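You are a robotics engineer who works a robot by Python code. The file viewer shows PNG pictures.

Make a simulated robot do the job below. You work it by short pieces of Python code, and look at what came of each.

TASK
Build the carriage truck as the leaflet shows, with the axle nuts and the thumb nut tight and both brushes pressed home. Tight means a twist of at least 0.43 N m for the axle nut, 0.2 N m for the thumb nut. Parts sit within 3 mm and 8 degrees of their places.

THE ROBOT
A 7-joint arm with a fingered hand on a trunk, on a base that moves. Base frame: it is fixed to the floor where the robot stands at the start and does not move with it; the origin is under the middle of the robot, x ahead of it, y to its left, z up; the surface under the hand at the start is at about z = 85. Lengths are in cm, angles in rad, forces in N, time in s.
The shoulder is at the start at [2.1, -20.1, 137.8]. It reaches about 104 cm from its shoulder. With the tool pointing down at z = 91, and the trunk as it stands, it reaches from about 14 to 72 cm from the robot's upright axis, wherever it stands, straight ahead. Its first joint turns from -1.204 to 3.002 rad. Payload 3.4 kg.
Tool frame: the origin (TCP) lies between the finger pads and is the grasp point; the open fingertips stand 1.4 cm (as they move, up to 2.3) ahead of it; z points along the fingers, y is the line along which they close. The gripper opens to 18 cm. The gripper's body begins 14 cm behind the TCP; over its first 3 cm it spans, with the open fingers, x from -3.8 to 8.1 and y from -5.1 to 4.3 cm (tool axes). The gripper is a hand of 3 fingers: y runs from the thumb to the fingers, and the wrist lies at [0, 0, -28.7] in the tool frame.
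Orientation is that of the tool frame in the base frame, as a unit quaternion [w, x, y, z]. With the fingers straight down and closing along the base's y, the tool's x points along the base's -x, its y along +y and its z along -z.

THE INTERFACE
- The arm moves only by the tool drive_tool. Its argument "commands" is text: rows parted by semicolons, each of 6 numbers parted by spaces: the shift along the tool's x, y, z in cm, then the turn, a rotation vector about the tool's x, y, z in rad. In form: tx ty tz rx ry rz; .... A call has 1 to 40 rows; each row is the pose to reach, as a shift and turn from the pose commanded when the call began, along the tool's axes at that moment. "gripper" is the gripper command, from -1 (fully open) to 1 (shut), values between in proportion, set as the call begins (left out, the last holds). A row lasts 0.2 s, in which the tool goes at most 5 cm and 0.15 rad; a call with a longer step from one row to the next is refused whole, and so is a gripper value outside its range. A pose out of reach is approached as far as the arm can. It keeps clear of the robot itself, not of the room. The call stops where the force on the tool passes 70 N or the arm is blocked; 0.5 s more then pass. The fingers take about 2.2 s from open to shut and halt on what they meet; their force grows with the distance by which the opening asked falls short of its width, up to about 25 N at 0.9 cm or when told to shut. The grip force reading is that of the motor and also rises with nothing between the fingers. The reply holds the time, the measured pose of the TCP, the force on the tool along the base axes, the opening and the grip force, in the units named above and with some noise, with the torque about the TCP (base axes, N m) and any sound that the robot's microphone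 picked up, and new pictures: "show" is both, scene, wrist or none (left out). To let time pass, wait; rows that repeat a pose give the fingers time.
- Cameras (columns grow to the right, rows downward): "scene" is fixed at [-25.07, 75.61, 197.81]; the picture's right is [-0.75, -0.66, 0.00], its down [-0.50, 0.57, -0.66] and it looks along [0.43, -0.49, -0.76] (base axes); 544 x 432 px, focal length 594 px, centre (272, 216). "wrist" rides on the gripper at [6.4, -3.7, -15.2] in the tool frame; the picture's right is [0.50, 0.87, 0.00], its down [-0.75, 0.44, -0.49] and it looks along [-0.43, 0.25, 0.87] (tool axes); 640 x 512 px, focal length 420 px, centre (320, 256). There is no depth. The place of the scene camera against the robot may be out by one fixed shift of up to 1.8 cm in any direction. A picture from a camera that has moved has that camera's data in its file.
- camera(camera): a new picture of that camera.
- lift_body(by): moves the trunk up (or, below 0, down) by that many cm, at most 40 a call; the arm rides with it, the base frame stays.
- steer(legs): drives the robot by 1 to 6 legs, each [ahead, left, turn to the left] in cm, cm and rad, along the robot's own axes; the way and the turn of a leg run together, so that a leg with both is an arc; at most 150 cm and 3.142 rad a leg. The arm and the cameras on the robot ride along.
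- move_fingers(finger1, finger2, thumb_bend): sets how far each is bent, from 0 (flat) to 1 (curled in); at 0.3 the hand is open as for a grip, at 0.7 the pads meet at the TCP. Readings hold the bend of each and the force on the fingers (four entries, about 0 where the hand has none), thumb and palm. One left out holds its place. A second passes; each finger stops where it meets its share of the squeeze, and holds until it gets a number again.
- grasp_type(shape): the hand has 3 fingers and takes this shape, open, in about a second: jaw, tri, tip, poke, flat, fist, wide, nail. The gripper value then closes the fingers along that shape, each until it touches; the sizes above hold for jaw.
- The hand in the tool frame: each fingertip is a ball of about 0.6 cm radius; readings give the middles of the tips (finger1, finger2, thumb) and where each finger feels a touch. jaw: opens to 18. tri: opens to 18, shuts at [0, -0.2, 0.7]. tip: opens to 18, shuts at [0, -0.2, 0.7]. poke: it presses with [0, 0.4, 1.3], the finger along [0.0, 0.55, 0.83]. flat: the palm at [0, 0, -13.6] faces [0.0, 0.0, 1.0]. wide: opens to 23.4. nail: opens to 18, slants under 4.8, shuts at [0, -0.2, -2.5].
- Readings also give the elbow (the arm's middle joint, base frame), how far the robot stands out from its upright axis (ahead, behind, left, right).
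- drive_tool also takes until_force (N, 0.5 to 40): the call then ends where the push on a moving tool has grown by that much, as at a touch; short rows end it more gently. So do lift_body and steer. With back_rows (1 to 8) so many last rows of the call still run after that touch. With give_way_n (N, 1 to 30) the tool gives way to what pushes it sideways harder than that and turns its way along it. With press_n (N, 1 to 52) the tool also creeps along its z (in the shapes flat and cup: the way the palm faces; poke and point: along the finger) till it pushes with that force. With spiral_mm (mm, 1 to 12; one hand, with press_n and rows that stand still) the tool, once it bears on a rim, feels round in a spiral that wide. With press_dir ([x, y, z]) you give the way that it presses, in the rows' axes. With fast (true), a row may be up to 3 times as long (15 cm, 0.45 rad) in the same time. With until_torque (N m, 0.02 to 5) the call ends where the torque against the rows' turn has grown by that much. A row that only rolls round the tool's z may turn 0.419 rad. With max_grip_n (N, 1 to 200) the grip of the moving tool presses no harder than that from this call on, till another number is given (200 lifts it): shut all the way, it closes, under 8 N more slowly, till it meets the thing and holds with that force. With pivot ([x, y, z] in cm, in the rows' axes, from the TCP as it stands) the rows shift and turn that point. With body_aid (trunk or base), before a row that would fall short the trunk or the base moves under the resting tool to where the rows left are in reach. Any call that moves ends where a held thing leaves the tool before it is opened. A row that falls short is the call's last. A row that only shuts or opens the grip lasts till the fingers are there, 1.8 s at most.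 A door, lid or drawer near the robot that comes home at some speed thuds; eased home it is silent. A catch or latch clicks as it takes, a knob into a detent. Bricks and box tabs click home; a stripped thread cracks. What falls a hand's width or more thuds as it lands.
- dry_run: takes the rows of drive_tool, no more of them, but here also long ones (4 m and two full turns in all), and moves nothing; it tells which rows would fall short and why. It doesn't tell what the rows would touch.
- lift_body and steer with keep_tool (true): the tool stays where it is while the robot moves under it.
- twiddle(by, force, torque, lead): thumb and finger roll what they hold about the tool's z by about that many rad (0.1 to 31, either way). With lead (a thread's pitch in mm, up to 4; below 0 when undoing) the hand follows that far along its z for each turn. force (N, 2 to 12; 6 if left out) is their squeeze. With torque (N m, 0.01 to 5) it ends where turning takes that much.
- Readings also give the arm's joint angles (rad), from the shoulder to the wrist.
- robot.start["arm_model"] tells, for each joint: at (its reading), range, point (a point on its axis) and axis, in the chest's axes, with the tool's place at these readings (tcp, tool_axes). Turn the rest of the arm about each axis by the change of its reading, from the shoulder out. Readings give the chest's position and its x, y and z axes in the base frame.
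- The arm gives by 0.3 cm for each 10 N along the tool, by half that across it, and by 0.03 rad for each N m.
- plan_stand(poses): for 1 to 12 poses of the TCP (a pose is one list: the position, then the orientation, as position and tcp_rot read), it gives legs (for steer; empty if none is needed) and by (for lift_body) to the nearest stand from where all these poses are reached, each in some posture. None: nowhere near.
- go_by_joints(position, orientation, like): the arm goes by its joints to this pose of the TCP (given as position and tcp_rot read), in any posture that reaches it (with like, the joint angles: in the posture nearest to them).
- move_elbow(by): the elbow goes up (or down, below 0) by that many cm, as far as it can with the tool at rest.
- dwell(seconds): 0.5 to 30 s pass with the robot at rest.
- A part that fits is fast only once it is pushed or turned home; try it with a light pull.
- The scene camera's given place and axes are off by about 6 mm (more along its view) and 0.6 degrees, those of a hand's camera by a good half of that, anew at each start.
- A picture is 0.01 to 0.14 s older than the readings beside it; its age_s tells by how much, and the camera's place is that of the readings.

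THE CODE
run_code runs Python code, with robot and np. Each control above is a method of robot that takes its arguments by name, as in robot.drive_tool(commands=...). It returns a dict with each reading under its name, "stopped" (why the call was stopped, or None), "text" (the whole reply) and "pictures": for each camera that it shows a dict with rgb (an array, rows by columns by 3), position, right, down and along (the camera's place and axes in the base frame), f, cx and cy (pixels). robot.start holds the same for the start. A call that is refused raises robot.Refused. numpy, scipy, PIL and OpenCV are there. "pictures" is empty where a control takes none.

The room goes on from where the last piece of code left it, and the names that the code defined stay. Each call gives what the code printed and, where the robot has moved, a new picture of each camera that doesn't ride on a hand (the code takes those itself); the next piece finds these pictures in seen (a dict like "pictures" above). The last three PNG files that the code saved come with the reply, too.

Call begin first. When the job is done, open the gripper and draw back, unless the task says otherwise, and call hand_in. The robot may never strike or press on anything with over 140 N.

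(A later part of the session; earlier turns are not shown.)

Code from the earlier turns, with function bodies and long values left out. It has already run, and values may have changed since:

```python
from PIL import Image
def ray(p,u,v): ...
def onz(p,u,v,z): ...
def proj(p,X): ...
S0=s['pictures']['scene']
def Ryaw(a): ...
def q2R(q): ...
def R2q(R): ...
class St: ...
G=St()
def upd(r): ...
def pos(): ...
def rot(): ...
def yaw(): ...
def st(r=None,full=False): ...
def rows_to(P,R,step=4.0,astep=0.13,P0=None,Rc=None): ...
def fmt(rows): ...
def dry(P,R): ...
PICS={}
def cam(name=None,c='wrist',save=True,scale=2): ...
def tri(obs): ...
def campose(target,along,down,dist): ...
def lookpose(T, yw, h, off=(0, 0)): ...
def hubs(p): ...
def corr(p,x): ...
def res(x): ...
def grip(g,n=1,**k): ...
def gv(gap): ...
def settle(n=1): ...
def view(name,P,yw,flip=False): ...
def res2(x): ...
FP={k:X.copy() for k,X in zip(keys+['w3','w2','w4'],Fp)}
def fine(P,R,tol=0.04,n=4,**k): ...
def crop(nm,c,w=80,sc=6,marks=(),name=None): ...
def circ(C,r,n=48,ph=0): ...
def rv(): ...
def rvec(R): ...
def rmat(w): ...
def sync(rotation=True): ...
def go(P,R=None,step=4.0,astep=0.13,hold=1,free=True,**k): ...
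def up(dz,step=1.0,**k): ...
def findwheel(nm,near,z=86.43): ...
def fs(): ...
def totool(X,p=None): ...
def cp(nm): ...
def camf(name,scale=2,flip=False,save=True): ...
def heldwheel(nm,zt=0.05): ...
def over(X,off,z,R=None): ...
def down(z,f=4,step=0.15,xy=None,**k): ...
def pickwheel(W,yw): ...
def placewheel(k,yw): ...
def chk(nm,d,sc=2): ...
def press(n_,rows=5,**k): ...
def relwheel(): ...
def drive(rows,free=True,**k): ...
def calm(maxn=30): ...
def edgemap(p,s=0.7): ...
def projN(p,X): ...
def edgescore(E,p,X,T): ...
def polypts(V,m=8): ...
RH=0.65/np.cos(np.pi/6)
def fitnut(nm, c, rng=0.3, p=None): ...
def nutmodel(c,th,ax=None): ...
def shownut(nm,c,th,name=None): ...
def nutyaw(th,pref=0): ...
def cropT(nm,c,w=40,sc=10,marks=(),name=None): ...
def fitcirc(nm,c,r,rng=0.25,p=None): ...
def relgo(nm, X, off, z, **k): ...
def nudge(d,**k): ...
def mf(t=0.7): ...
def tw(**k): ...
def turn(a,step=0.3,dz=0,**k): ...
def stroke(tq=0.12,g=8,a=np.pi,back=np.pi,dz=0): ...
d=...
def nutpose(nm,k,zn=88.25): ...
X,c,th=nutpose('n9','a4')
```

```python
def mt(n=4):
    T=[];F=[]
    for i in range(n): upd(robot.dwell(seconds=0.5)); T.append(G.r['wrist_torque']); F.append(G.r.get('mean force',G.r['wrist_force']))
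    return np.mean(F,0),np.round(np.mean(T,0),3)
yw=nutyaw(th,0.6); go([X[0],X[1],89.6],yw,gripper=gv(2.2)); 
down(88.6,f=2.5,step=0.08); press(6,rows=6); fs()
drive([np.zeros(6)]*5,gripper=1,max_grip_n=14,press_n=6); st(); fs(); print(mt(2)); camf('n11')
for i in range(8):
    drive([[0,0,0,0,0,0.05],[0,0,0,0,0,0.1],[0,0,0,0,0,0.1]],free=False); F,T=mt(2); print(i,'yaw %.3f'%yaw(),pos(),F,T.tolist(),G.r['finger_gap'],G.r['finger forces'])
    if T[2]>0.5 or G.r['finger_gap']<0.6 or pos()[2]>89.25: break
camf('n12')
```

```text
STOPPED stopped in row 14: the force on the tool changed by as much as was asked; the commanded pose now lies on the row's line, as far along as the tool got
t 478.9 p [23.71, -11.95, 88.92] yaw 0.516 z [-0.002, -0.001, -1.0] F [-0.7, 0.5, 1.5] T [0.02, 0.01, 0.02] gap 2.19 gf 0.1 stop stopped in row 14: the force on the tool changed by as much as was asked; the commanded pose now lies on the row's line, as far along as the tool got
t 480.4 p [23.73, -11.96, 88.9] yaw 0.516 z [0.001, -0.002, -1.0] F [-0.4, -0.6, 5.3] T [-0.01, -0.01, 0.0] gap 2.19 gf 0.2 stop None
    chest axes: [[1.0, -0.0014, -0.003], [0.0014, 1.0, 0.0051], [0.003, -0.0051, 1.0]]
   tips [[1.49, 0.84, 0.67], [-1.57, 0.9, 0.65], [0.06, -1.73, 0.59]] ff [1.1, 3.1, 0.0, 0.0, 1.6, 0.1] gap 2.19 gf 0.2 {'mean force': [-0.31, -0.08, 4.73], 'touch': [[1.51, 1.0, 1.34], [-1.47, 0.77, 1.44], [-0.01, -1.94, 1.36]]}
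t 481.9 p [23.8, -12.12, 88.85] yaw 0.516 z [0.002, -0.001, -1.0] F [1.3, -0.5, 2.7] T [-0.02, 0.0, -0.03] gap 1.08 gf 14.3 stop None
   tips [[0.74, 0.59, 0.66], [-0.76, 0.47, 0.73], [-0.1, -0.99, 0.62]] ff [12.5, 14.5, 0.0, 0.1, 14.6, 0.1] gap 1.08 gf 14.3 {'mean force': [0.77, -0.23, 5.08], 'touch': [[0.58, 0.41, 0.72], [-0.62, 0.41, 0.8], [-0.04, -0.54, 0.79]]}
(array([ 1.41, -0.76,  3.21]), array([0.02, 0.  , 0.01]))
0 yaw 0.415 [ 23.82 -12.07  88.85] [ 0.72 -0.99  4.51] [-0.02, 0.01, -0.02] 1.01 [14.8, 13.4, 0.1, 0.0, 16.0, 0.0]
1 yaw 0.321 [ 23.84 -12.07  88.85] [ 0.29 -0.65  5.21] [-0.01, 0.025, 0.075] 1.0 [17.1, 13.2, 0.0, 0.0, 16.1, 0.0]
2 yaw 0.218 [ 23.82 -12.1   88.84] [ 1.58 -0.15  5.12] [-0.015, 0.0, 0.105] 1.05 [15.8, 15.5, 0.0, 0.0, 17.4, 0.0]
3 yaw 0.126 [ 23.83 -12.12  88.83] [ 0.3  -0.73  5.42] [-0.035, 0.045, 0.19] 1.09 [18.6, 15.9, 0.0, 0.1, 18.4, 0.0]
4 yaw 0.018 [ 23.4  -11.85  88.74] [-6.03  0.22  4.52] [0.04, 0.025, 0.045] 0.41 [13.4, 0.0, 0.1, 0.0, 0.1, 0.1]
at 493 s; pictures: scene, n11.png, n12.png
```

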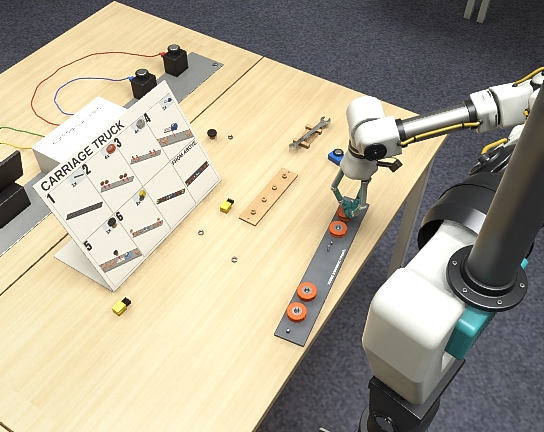

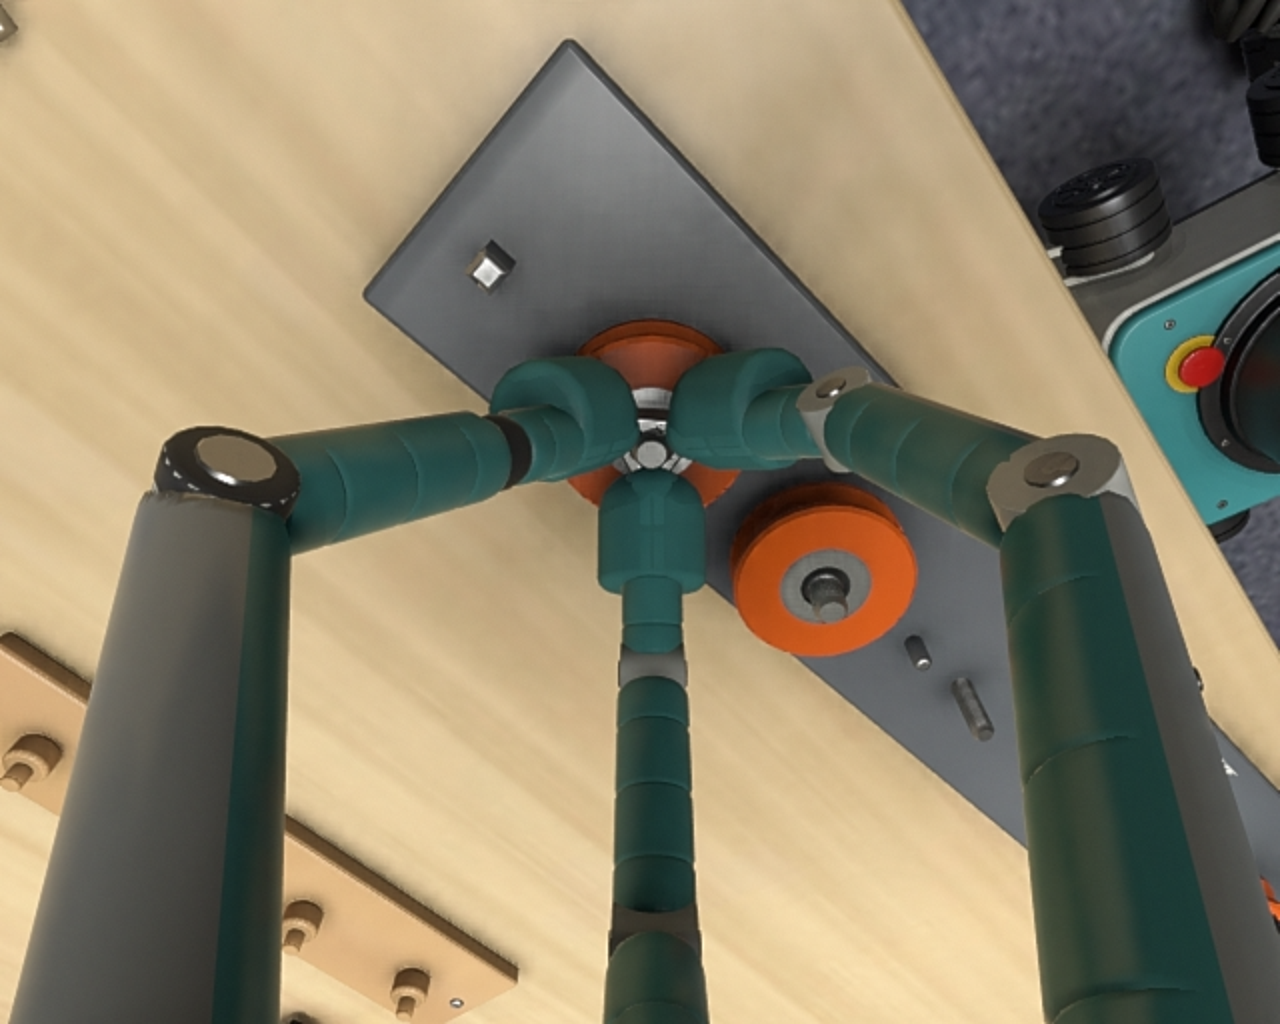

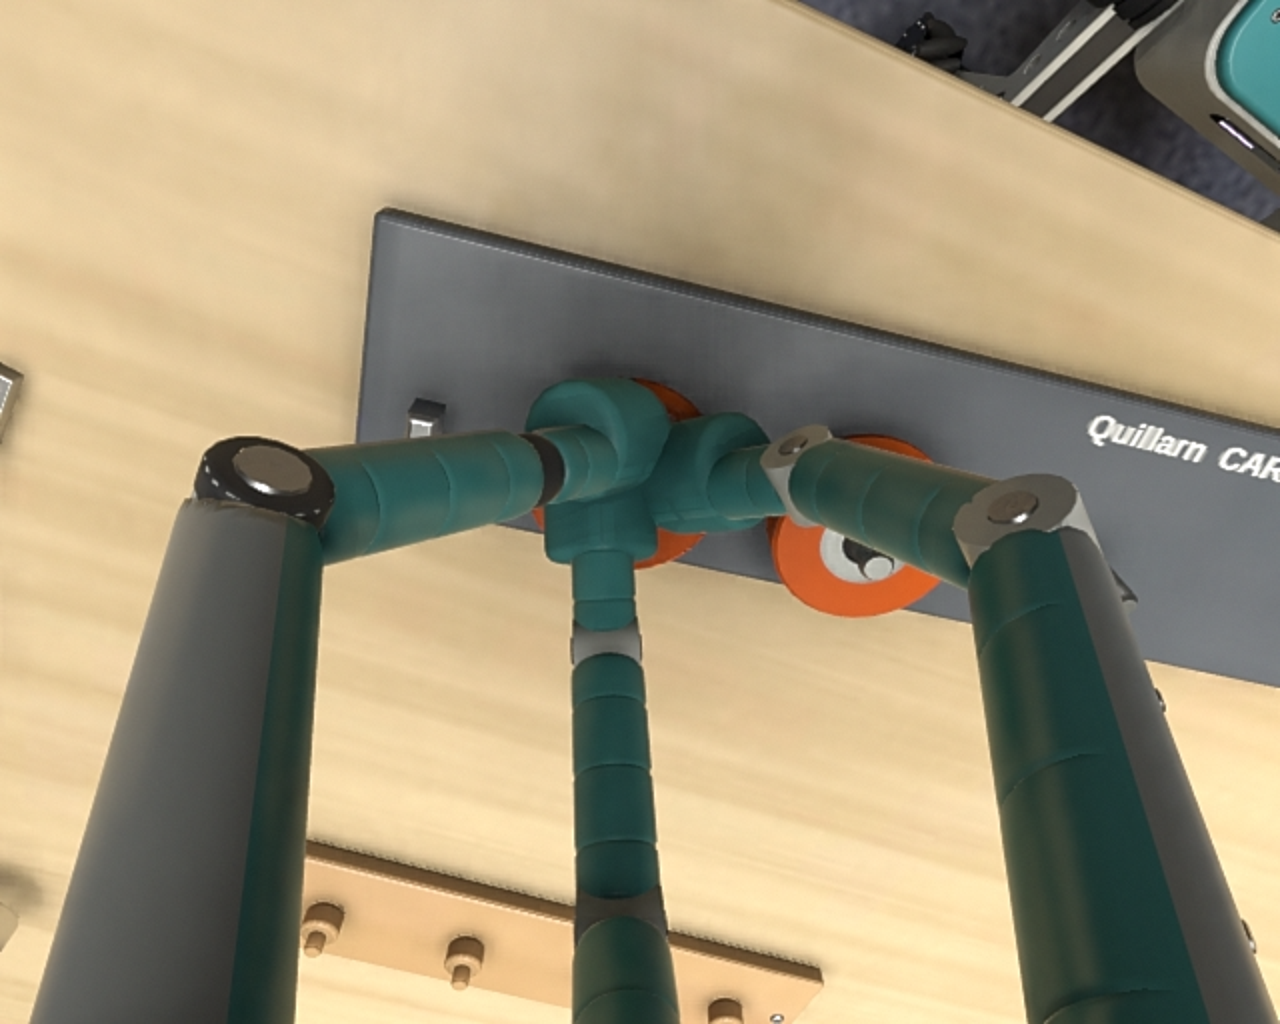

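```python
grip(gv(3.0),3); sync(); st(); fs(); go(G.cP+[0,0,4],None,step=1); go([23,-9,93],0.0,gripper=gv(9)); settle(); camf('r0')
go([17,14,93],0.0); settle(); camf('r1')
a=robot.camera(camera='scene')['pictures']['scene']['rgb']
Image.fromarray(np.hstack([S0['rgb'][180:360,250:400],a[180:360,250:400]])).resize((1500,900),Image.BICUBIC).save('sc.png')
for nm,ks in(('r0',['a3','a4']),('r1',['a1','a2'])):
    for k in ks: print(k,fitcirc(nm,FP[k],0.29,rng=0.5)[0]-FP[k])
```

```text
t 495.9 p [23.45, -11.73, 88.86] yaw 0.022 z [-0.0, 0.004, -1.0] F [3.1, 4.7, 2.7] T [0.1, -0.08, 0.06] gap 3.33 gf 0.0 stop None
   tips [[1.79, 0.98, 0.66], [-2.7, 2.28, 0.95], [-0.02, -2.12, 0.69]] ff [0.0, 8.1, 0.0, 0.1, 0.0, 0.0] gap 3.33 gf 0.0 {'mean force': [-2.75, -2.01, 2.22], 'touch': [None, [-2.87, 2.01, 1.61], None]}
a3 [0.18 0.23 0.  ]
a4 [0.28 0.33 0.  ]
a1 [0.2  0.03 0.  ]
a2 [0.4  0.07 0.  ]
at 501 s; pictures: scene, r0.png, r1.png, sc.png
```

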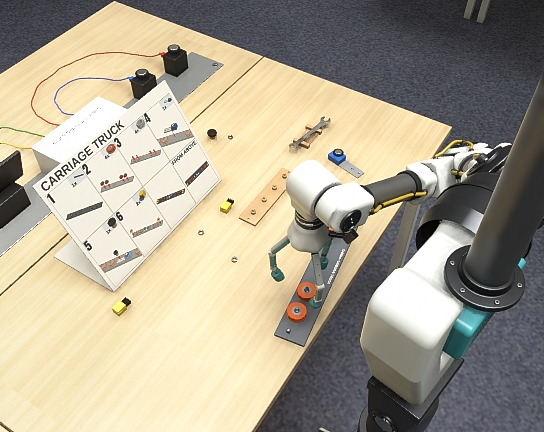

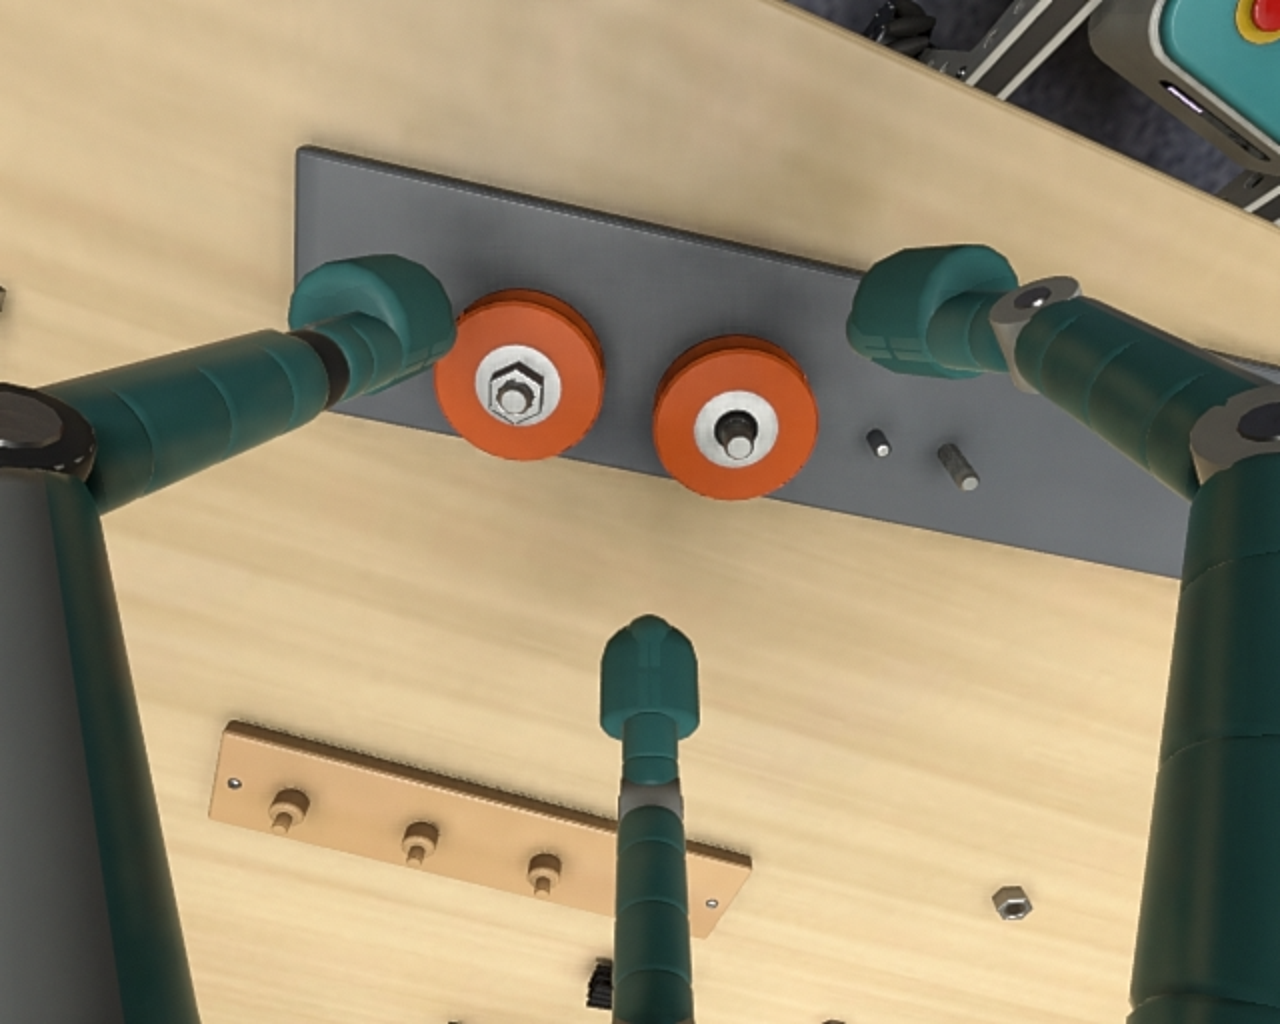

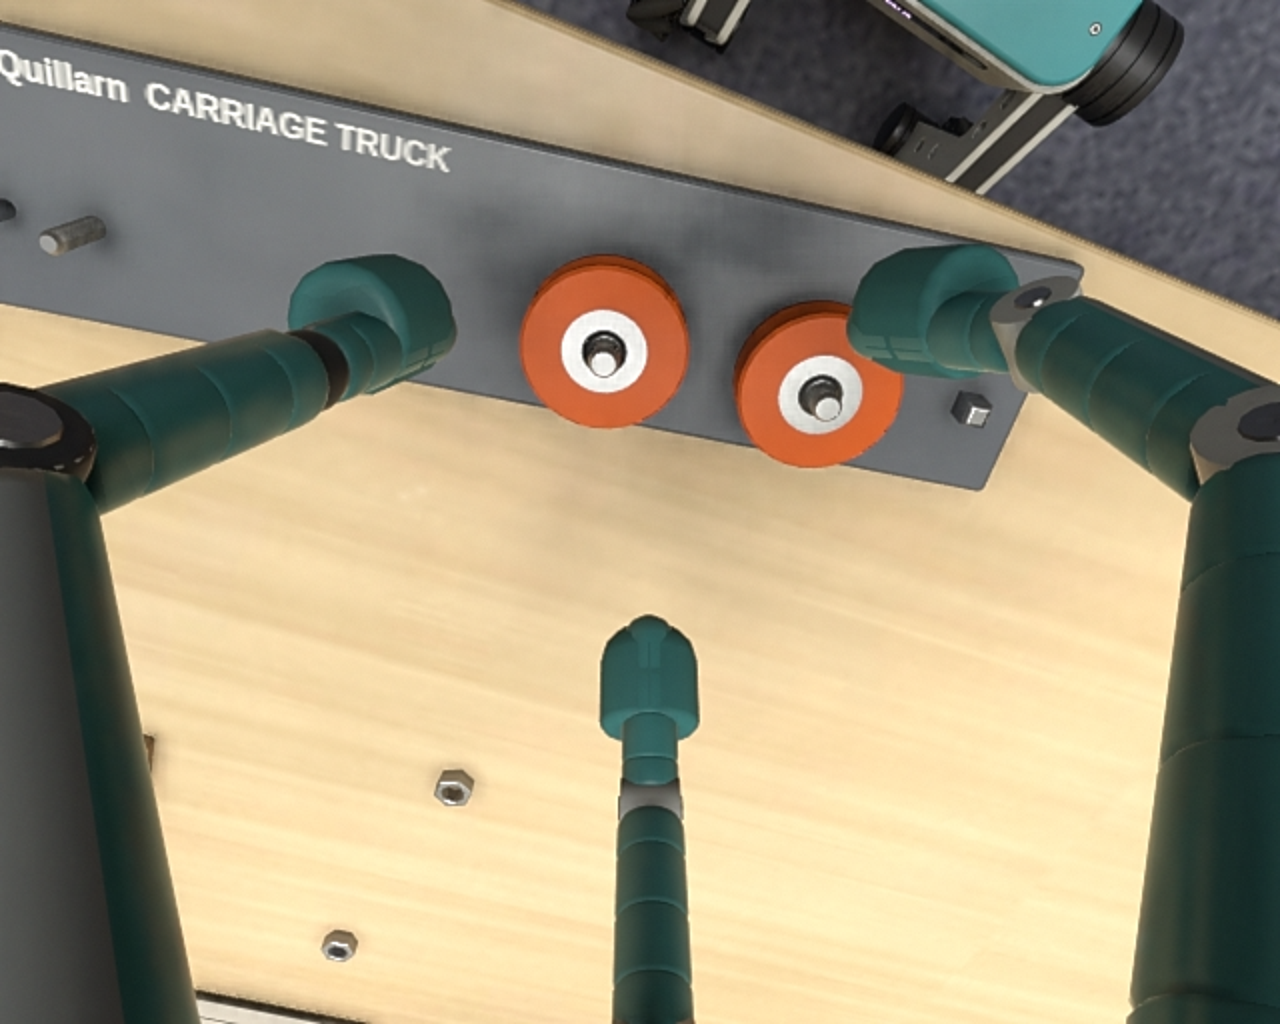

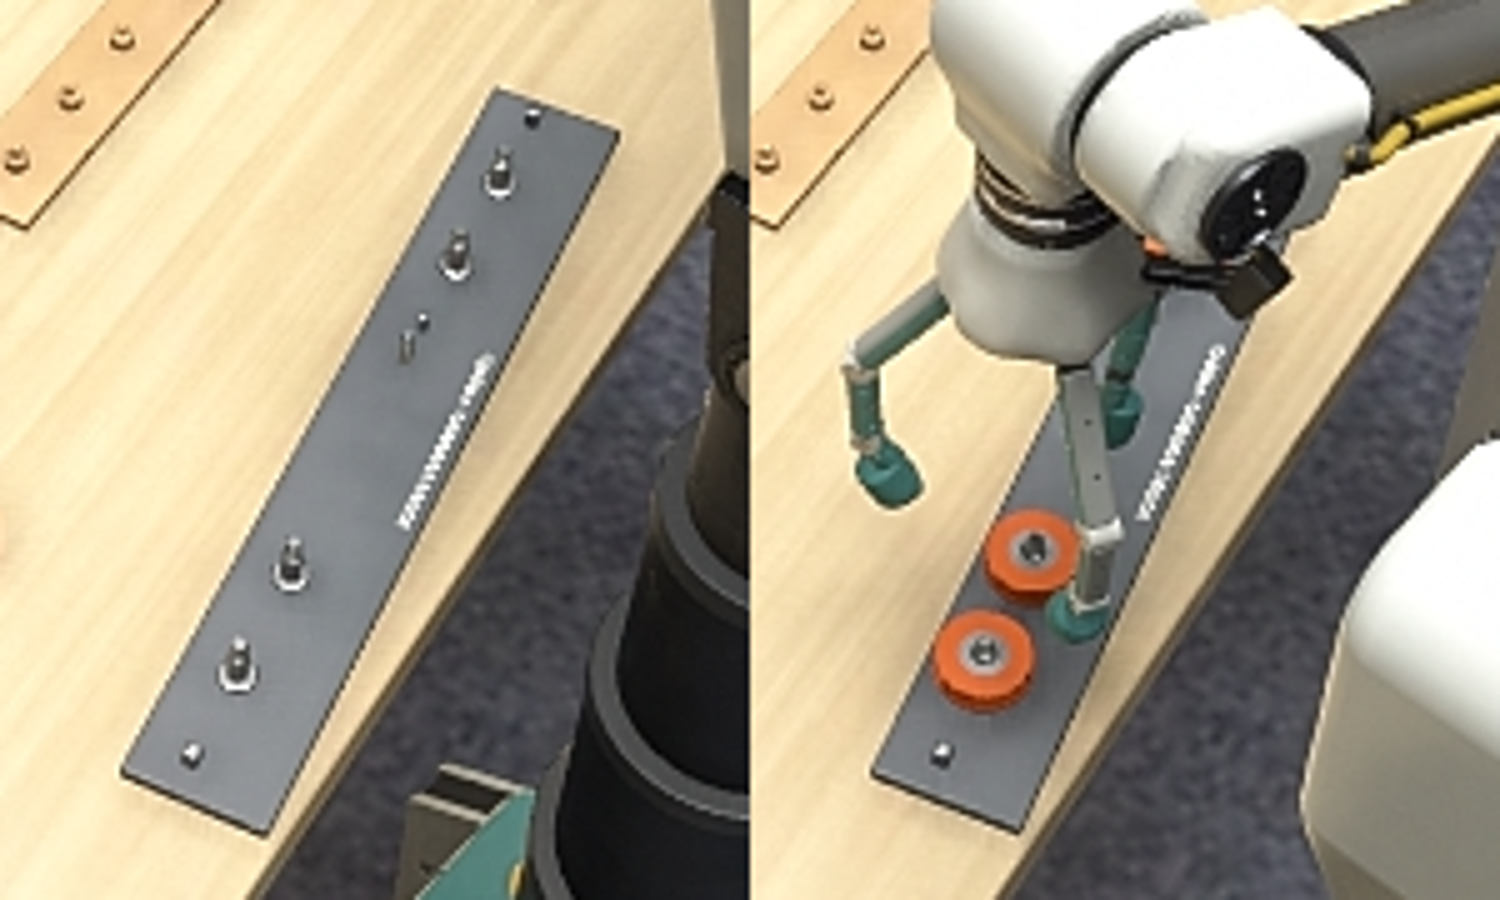

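```python
FP0={k:v.copy() for k,v in FP.items()}
def findaxle(nm,k):
    p=cp(nm); L=[onz(p,h[0],h[1],87.57) for h in hubs(PICS[nm]) if h[2]>250]
    H=min(L,key=lambda X:np.linalg.norm(X[:2]-FP[k][:2])) if L else FP[k]
    if np.linalg.norm(H[:2]-FP[k][:2])>2.5: H=FP[k]
    return fitcirc(nm,[H[0],H[1],FP[k][2]],0.29,rng=0.2)[0]
def refit(meas):
    ks=list(meas); a=np.array([FP0[k][:2] for k in ks]); b=np.array([meas[k][:2] for k in ks]); a0=a.mean(0); b0=b.mean(0)
    ang=np.arctan2(np.sum((a-a0)[:,0]*(b-b0)[:,1]-(a-a0)[:,1]*(b-b0)[:,0]),np.sum((a-a0)*(b-b0))); R=np.array([[np.cos(ang),-np.sin(ang)],[np.sin(ang),np.cos(ang)]])
    for k in FP0: FP[k]=np.r_[R@(FP0[k][:2]-a0)+b0,FP0[k][2]]
    G.pa=0.2647+ang; print('plate turned %.2f deg'%np.degrees(ang),{k:np.round(meas[k][:2]-FP[k][:2],2).tolist() for k in ks},{k:np.round(FP[k][:2]-FP0[k][:2],2).tolist() for k in('sqL','sqR')})
for k in ['a1','a2','a3','a4']: FP0[k][2]=88.5; FP[k][2]=88.5
m={k:findaxle(nm,k) for nm,ks in(('r0',['a3','a4']),('r1',['a1','a2'])) for k in ks}; print(m); refit(m)
X,c,th=nutpose('r0','a4')
```

```text
{'a3': array([23.42, -6.17, 88.5 ]), 'a4': array([ 25.16, -11.69,  88.5 ]), 'a1': array([15.68, 18.45, 88.5 ]), 'a2': array([17.43, 12.93, 88.5 ])}
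plate turned 2.38 deg {'a3': [0.03, -0.03], 'a4': [-0.01, -0.03], 'a1': [-0.01, 0.04], 'a2': [-0.01, 0.01]} {'sqL': [0.03, -0.05], 'sqR': [1.66, 0.43]}
axle [ 25.16 -11.69  88.5 ] nut top below tip 0.15 th 53.9 score 6.7
crop r0 origin 217 159 scale 9
at 501 s; pictures: r0_c.png
```

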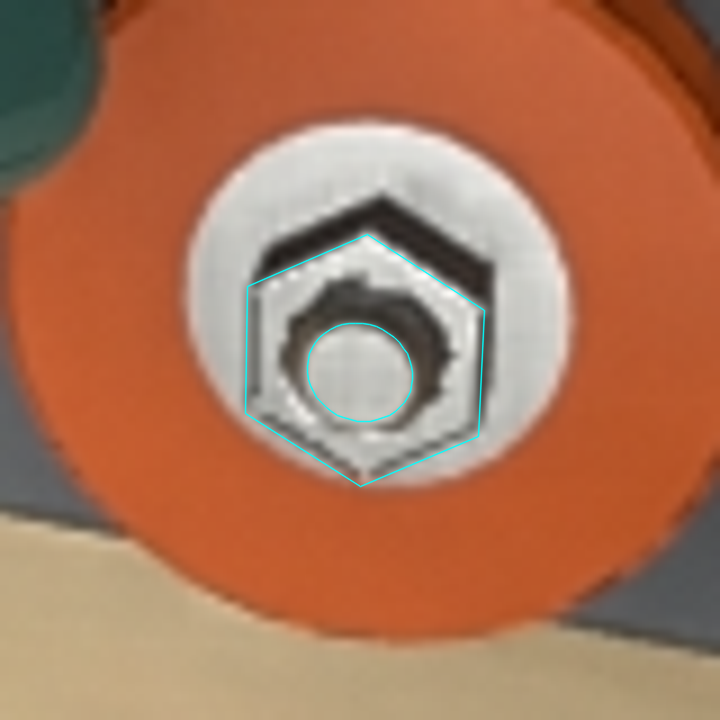

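```python
def looknut(N,pref=0.76):
    N=np.array([N[0],N[1],85.72])
    if pos()[2]<93: up(93.5-pos()[2],step=2)
    go([N[0],N[1],93.5],pref,gripper=gv(3.0)); go([N[0],N[1],89],pref,step=1.5); settle(); camf('n0',save=False)
    c,th,sc=fitnut('n0',N,rng=0.42); print(c,np.degrees(th),sc); return c,th,sc
def picknut(c,th,pref=0.76):
    yw=nutyaw(th,pref); go([c[0],c[1],87.3],yw,step=1); settle(); camf('n1',save=False); c2,th2,sc=fitnut('n1',c,rng=0.24); print(c2,np.degrees(th2),sc); shownut('n1',c2,th2)
    if sc<4.5: return False
    relgo('n1',c2,[0,0,0.7],86.9,step=0.5); down(86.0,f=2.5,step=0.08)
    drive([np.zeros(6)]*6,gripper=1,max_grip_n=6,press_n=3); st(); fs(); camf('n3',save=False)
    drive([[0,0,-0.3*i,0,0,0] for i in range(1,8)]); settle(2); st(); fs(); camf('n4',save=False)
    o=np.array([0,0,0.7]); cropT('n3',o,marks=[circ(o,RH,6,0),circ(o,0.45)]); cropT('n4',o,marks=[circ(o,RH,6,0),circ(o,0.45)])
    return G.r['finger_gap']>0.7
c,th,sc=looknut([36.4,16.4]); print(picknut(c,th))
```

```text
[36.43 16.29 85.72] 33.97435905916872 8.861546738394377
[36.54 16.34 85.72] 34.72584251004894 8.348030540566079
crop n1 origin 281 176 scale 9
STOPPED stopped in row 9: the force on the tool changed by as much as was asked; the commanded pose now lies on the row's line, as far along as the tool got
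t 509.9 p [36.4, 16.38, 86.51] yaw 1.115 z [0.002, -0.003, -1.0] F [-0.8, -0.2, 0.6] T [0.02, 0.02, 0.02] gap 2.97 gf 0.1 stop stopped in row 9: the force on the tool changed by as much as was asked; the commanded pose now lies on the row's line, as far along as the tool got
t 512.5 p [36.59, 16.44, 86.78] yaw 1.116 z [0.004, -0.002, -1.0] F [0.3, 0.1, 2.7] T [0.02, 0.02, 0.02] gap 0.85 gf 6.0 stop None
   tips [[0.66, 0.46, 0.6], [-0.73, 0.36, 0.6], [-0.04, -0.6, 0.52]] ff [6.1, 4.3, 0.0, 0.1, 4.6, 0.0] gap 0.85 gf 6.0 {'mean force': [-0.55, 0.58, 4.9], 'touch': [[0.6, 0.27, 1.13], [-0.54, 0.32, 1.05], [0.07, -0.5, 0.97]]}
t 515.3 p [36.54, 16.23, 88.62] yaw 1.115 z [0.0, -0.004, -1.0] F [0.2, 0.2, -0.4] T [0.0, 0.0, -0.01] gap 0.77 gf 6.2 stop None
   tips [[0.6, 0.35, 0.65], [-0.73, 0.36, 0.6], [-0.04, -0.6, 0.52]] ff [3.8, 3.1, 0.1, 0.0, 4.0, 0.1] gap 0.77 gf 6.2 {'mean force': [0.13, 0.21, -0.09], 'touch': [[0.49, 0.15, 1.04], [-0.53, 0.23, 1.14], [-0.01, -0.42, 0.98]]}
crop _t origin 285 183 scale 10
crop _t origin 285 183 scale 10
True
at 515 s; pictures: scene, n1_c.png, n3_c.png, n4_c.png
```

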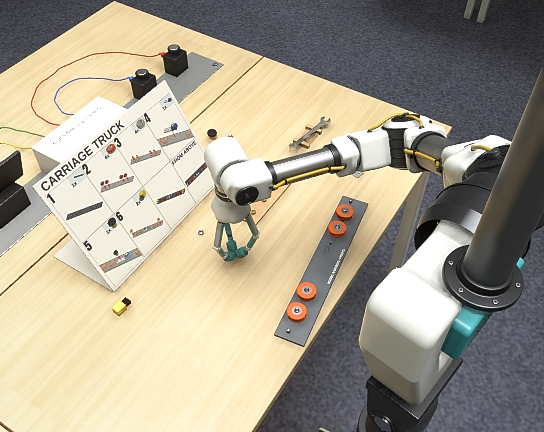

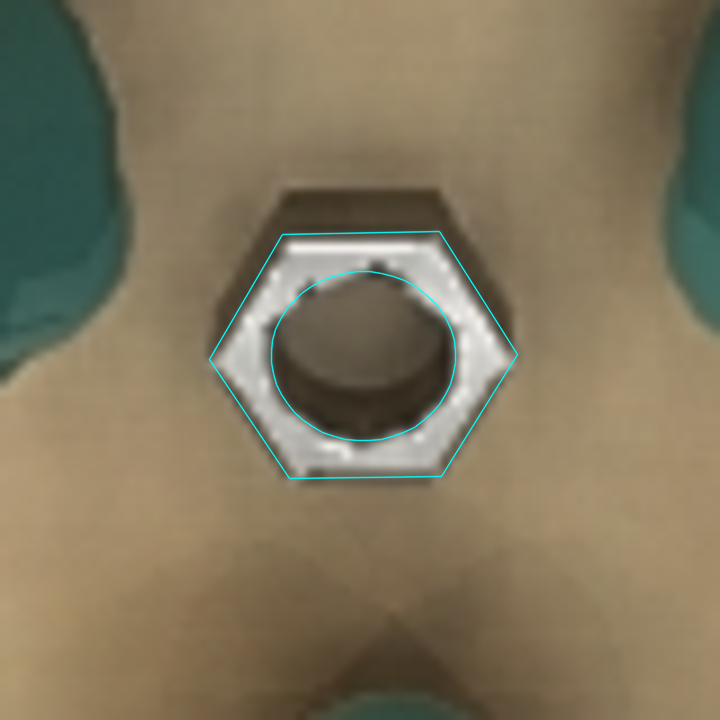

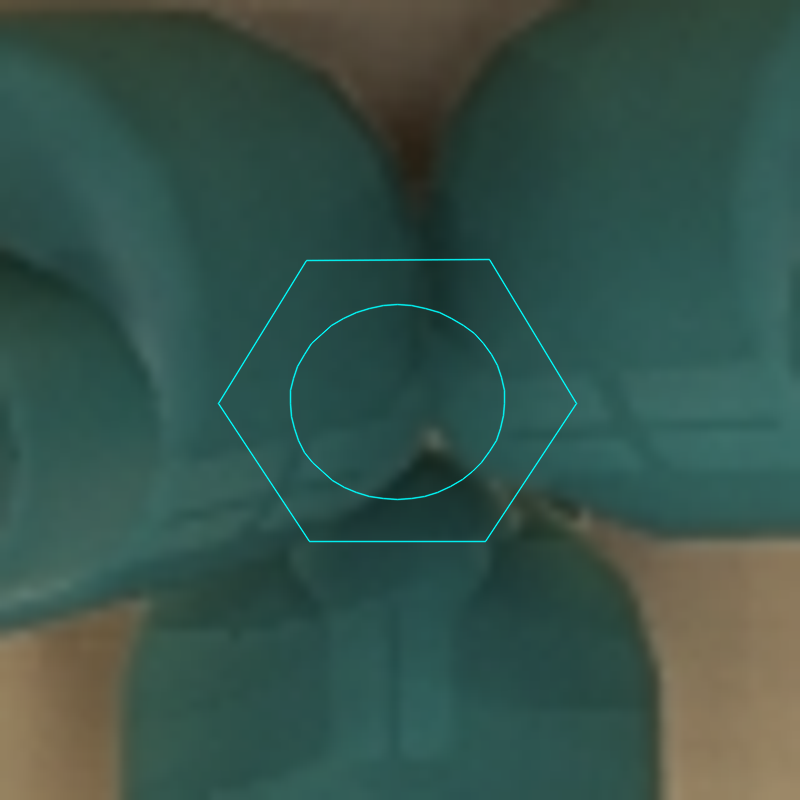

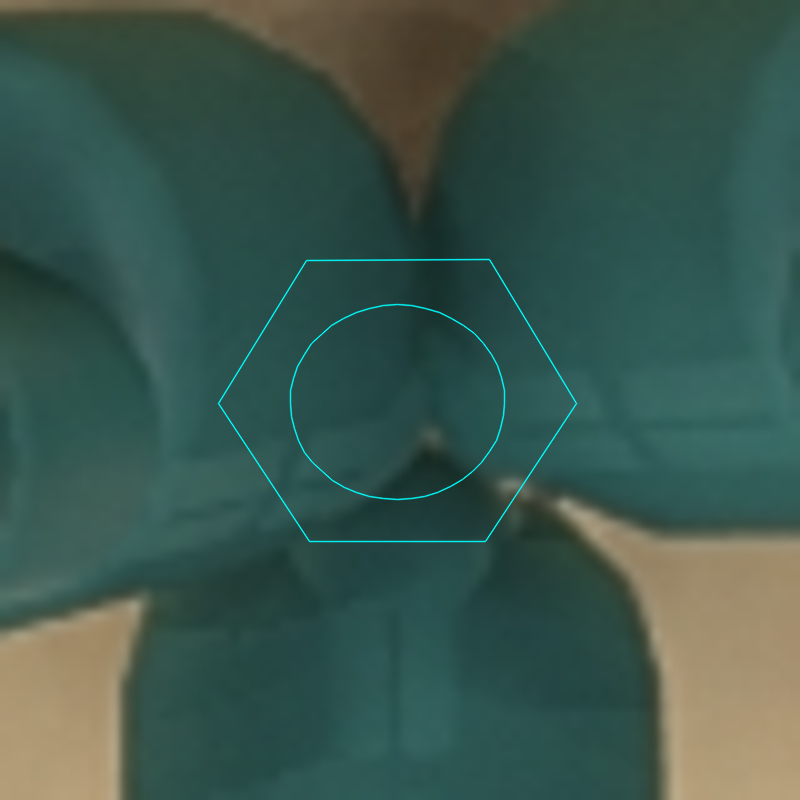

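```python
down(86.3,f=2.5,step=0.15); grip(gv(2.4),2); up(0.6); settle(); camf('n1',save=False); c2,th2,sc=fitnut('n1',c,rng=0.3); print(c2,np.degrees(th2),sc); shownut('n1',c2,th2)
def gripnut(c2,th2,pn=7,g=6):
    yw=nutyaw(th2,yaw()); 
    relgo('n1',c2,[0,0,0.7],86.9,step=0.5); go(G.cP,yw); down(86.0,f=2.5,step=0.08); press(pn,rows=6); fs()
    drive([np.zeros(6)]*5,gripper=1,max_grip_n=g,press_n=pn); st(); fs(); camf('n3',save=False)
    drive([[0,0,-0.3*i,0,0,0] for i in range(1,8)]); settle(2); st(); fs(); camf('n4',save=False)
    o=np.array([0,0,0.7]); cropT('n3',o,marks=[circ(o,RH,6,0),circ(o,0.45)]); cropT('n4',o,marks=[circ(o,RH,6,0),circ(o,0.45)])
if sc>4.5: gripnut(c2,th2)
```

```text
STOPPED stopped in row 16: the force on the tool changed by as much as was asked; the commanded pose now lies on the row's line, as far along as the tool got
t 519.0 p [36.45, 16.4, 86.89] yaw 1.115 z [0.0, -0.004, -1.0] F [0.0, 0.3, 0.0] T [-0.02, 0.0, 0.01] gap 0.77 gf 6.4 stop stopped in row 16: the force on the tool changed by as much as was asked; the commanded pose now lies on the row's line, as far along as the tool got
[36.57 16.27 85.72] 33.78492534952651 8.939422546459571
crop n1 origin 282 173 scale 9
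STOPPED stopped in row 10: the force on the tool changed by as much as was asked; the commanded pose now lies on the row's line, as far along as the tool got
t 525.0 p [36.61, 16.29, 86.37] yaw 1.115 z [-0.005, 0.004, -1.0] F [-0.6, 0.6, 0.4] T [-0.02, 0.01, -0.01] gap 2.5 gf 0.2 stop stopped in row 10: the force on the tool changed by as much as was asked; the commanded pose now lies on the row's line, as far along as the tool got
t 526.4 p [36.6, 16.31, 86.39] yaw 1.113 z [-0.006, 0.001, -1.0] F [-0.8, -0.6, 8.6] T [-0.12, 0.02, -0.02] gap 2.32 gf 0.0 stop None
    chest axes: [[1.0, -0.0013, -0.0038], [0.0014, 1.0, 0.0036], [0.0038, -0.0037, 1.0]]
   tips [[1.6, 1.02, 0.68], [-1.57, 0.94, 0.68], [-0.02, -1.77, 0.66]] ff [3.6, 0.0, 0.0, 0.0, 3.6, 0.0] gap 2.32 gf 0.0 {'mean force': [-0.91, -0.94, 6.59], 'touch': [[1.75, 0.87, 1.53], None, [-0.04, -2.0, 1.55]]}
t 527.5 p [36.49, 16.38, 86.33] yaw 1.113 z [0.0, 0.0, -1.0] F [0.2, 0.0, 4.4] T [0.01, -0.01, -0.03] gap 1.21 gf 6.2 stop None
   tips [[0.81, 0.48, 0.75], [-0.9, 0.55, 0.73], [-0.03, -1.03, 0.56]] ff [7.1, 6.9, 0.0, 0.0, 5.9, 0.0] gap 1.21 gf 6.2 {'mean force': [0.68, -1.25, 6.47], 'touch': [[0.49, 0.29, 0.92], [-0.61, 0.37, 0.89], [0.04, -0.68, 0.66]]}
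t 530.3 p [36.63, 16.29, 88.2] yaw 1.113 z [-0.001, 0.002, -1.0] F [0.2, -1.0, -0.5] T [0.03, 0.06, 0.0] gap 0.8 gf 5.9 stop None
   tips [[0.68, 0.27, 0.66], [-0.52, 0.33, 0.61], [-0.06, -0.7, 0.55]] ff [3.8, 3.1, 0.0, 0.0, 3.3, 0.0] gap 0.8 gf 5.9 {'mean force': [0.09, -0.28, 0.02], 'touch': [[0.54, 0.2, 1.11], [-0.48, 0.07, 1.06], [-0.22, -0.74, 1.09]]}
crop _t origin 285 183 scale 10
crop _t origin 285 183 scale 10
at 530 s; pictures: scene, n1_c.png, n3_c.png, n4_c.png
```

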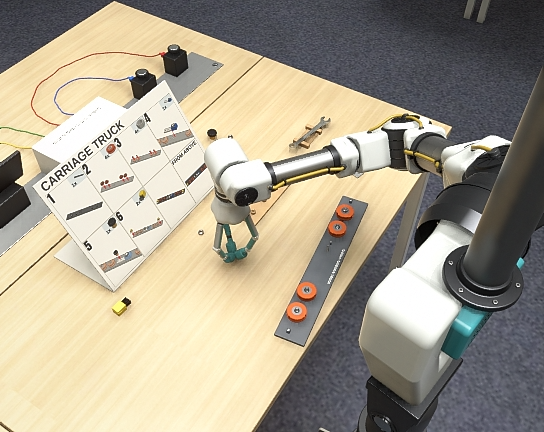

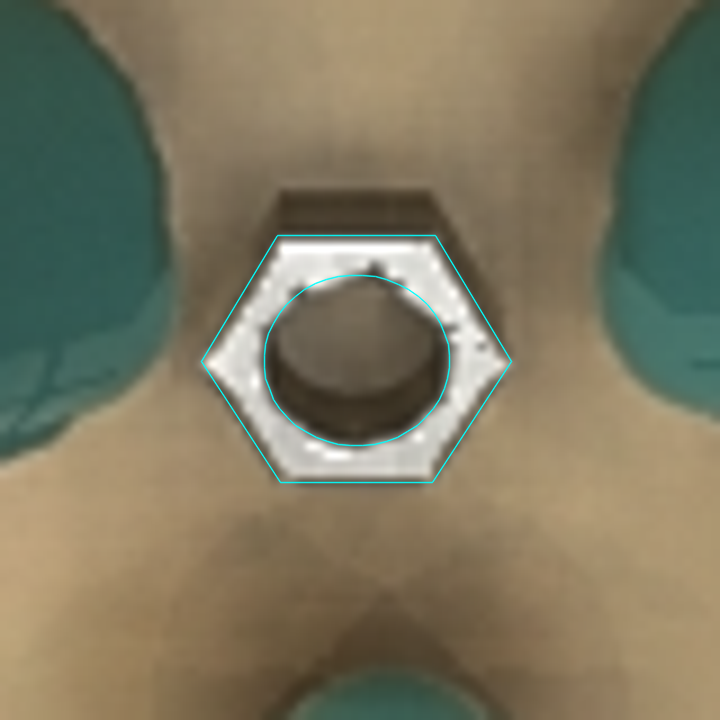

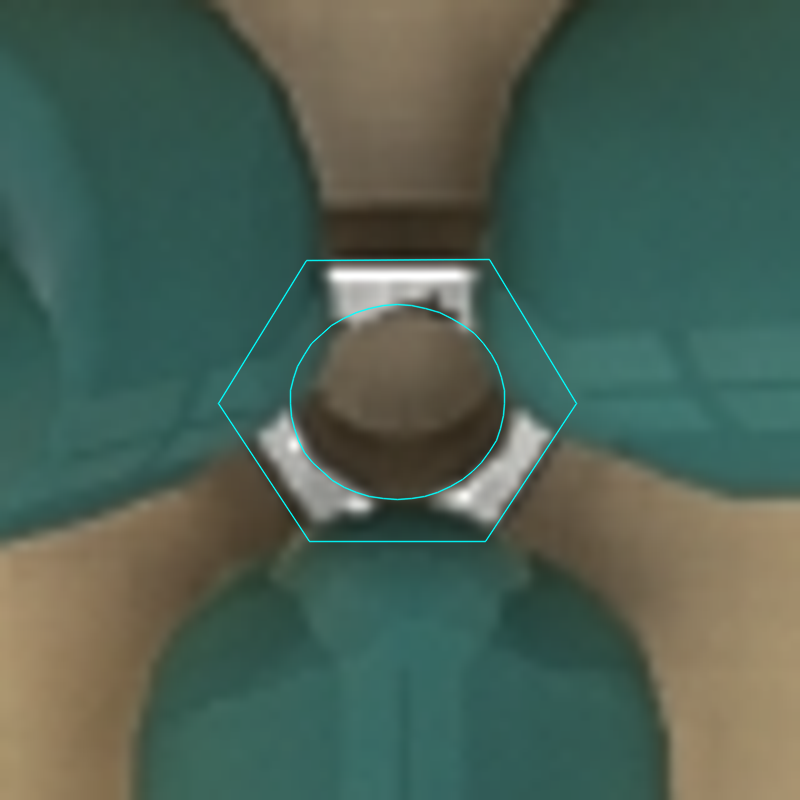

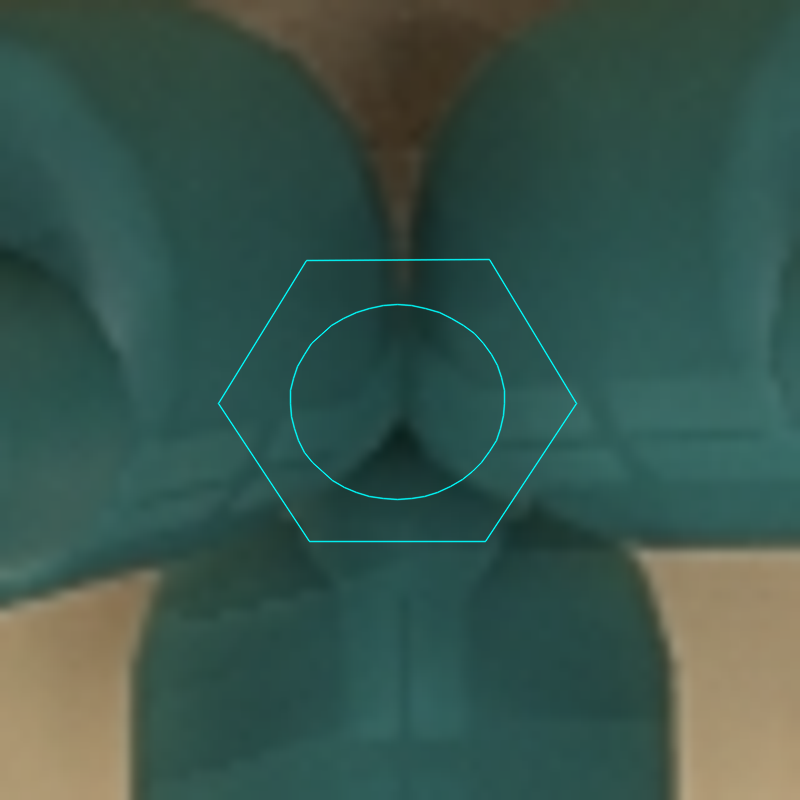

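```python
for i in range(3):
    upd(robot.dwell(seconds=2)); fs()
nudge([2,0,0]); nudge([-2,0,0]); settle(); fs(); camf('n4')
a=robot.camera(camera='scene')['pictures']['scene']['rgb']
Image.fromarray(a[220:290,200:270]).resize((840,840),Image.BICUBIC).save('sc.png')
```

```text
tips [[0.68, 0.27, 0.66], [-0.52, 0.33, 0.61], [-0.06, -0.7, 0.55]] ff [3.8, 3.1, 0.0, 0.1, 3.3, 0.1] gap 0.8 gf 5.9 {'mean force': [0.05, 0.11, 0.01], 'touch': [[0.51, 0.23, 1.1], [-0.47, 0.19, 0.93], [-0.23, -0.67, 1.02]]}
   tips [[0.68, 0.27, 0.66], [-0.52, 0.33, 0.61], [-0.06, -0.7, 0.55]] ff [3.7, 3.1, 0.0, 0.1, 3.3, 0.0] gap 0.8 gf 5.9 {'mean force': [0.0, 0.15, -0.15], 'touch': [[0.55, 0.18, 1.05], [-0.51, 0.1, 1.01], [-0.26, -0.7, 1.09]]}
   tips [[0.68, 0.27, 0.66], [-0.52, 0.33, 0.61], [-0.06, -0.7, 0.55]] ff [3.8, 3.1, 0.0, 0.0, 3.3, 0.1] gap 0.8 gf 5.9 {'mean force': [0.05, 0.19, 0.15], 'touch': [[0.54, 0.23, 1.16], [-0.41, 0.1, 1.06], [-0.23, -0.74, 1.12]]}
   tips [[0.68, 0.27, 0.66], [-0.52, 0.33, 0.61], [-0.06, -0.7, 0.55]] ff [3.7, 3.0, 0.0, 0.0, 3.3, 0.0] gap 0.8 gf 6.1 {'mean force': [0.24, 0.3, -0.38], 'touch': [[0.53, 0.22, 1.12], [-0.46, 0.03, 1.0], [-0.25, -0.66, 1.05]]}
at 539 s; pictures: scene, n4.png, sc.png
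```

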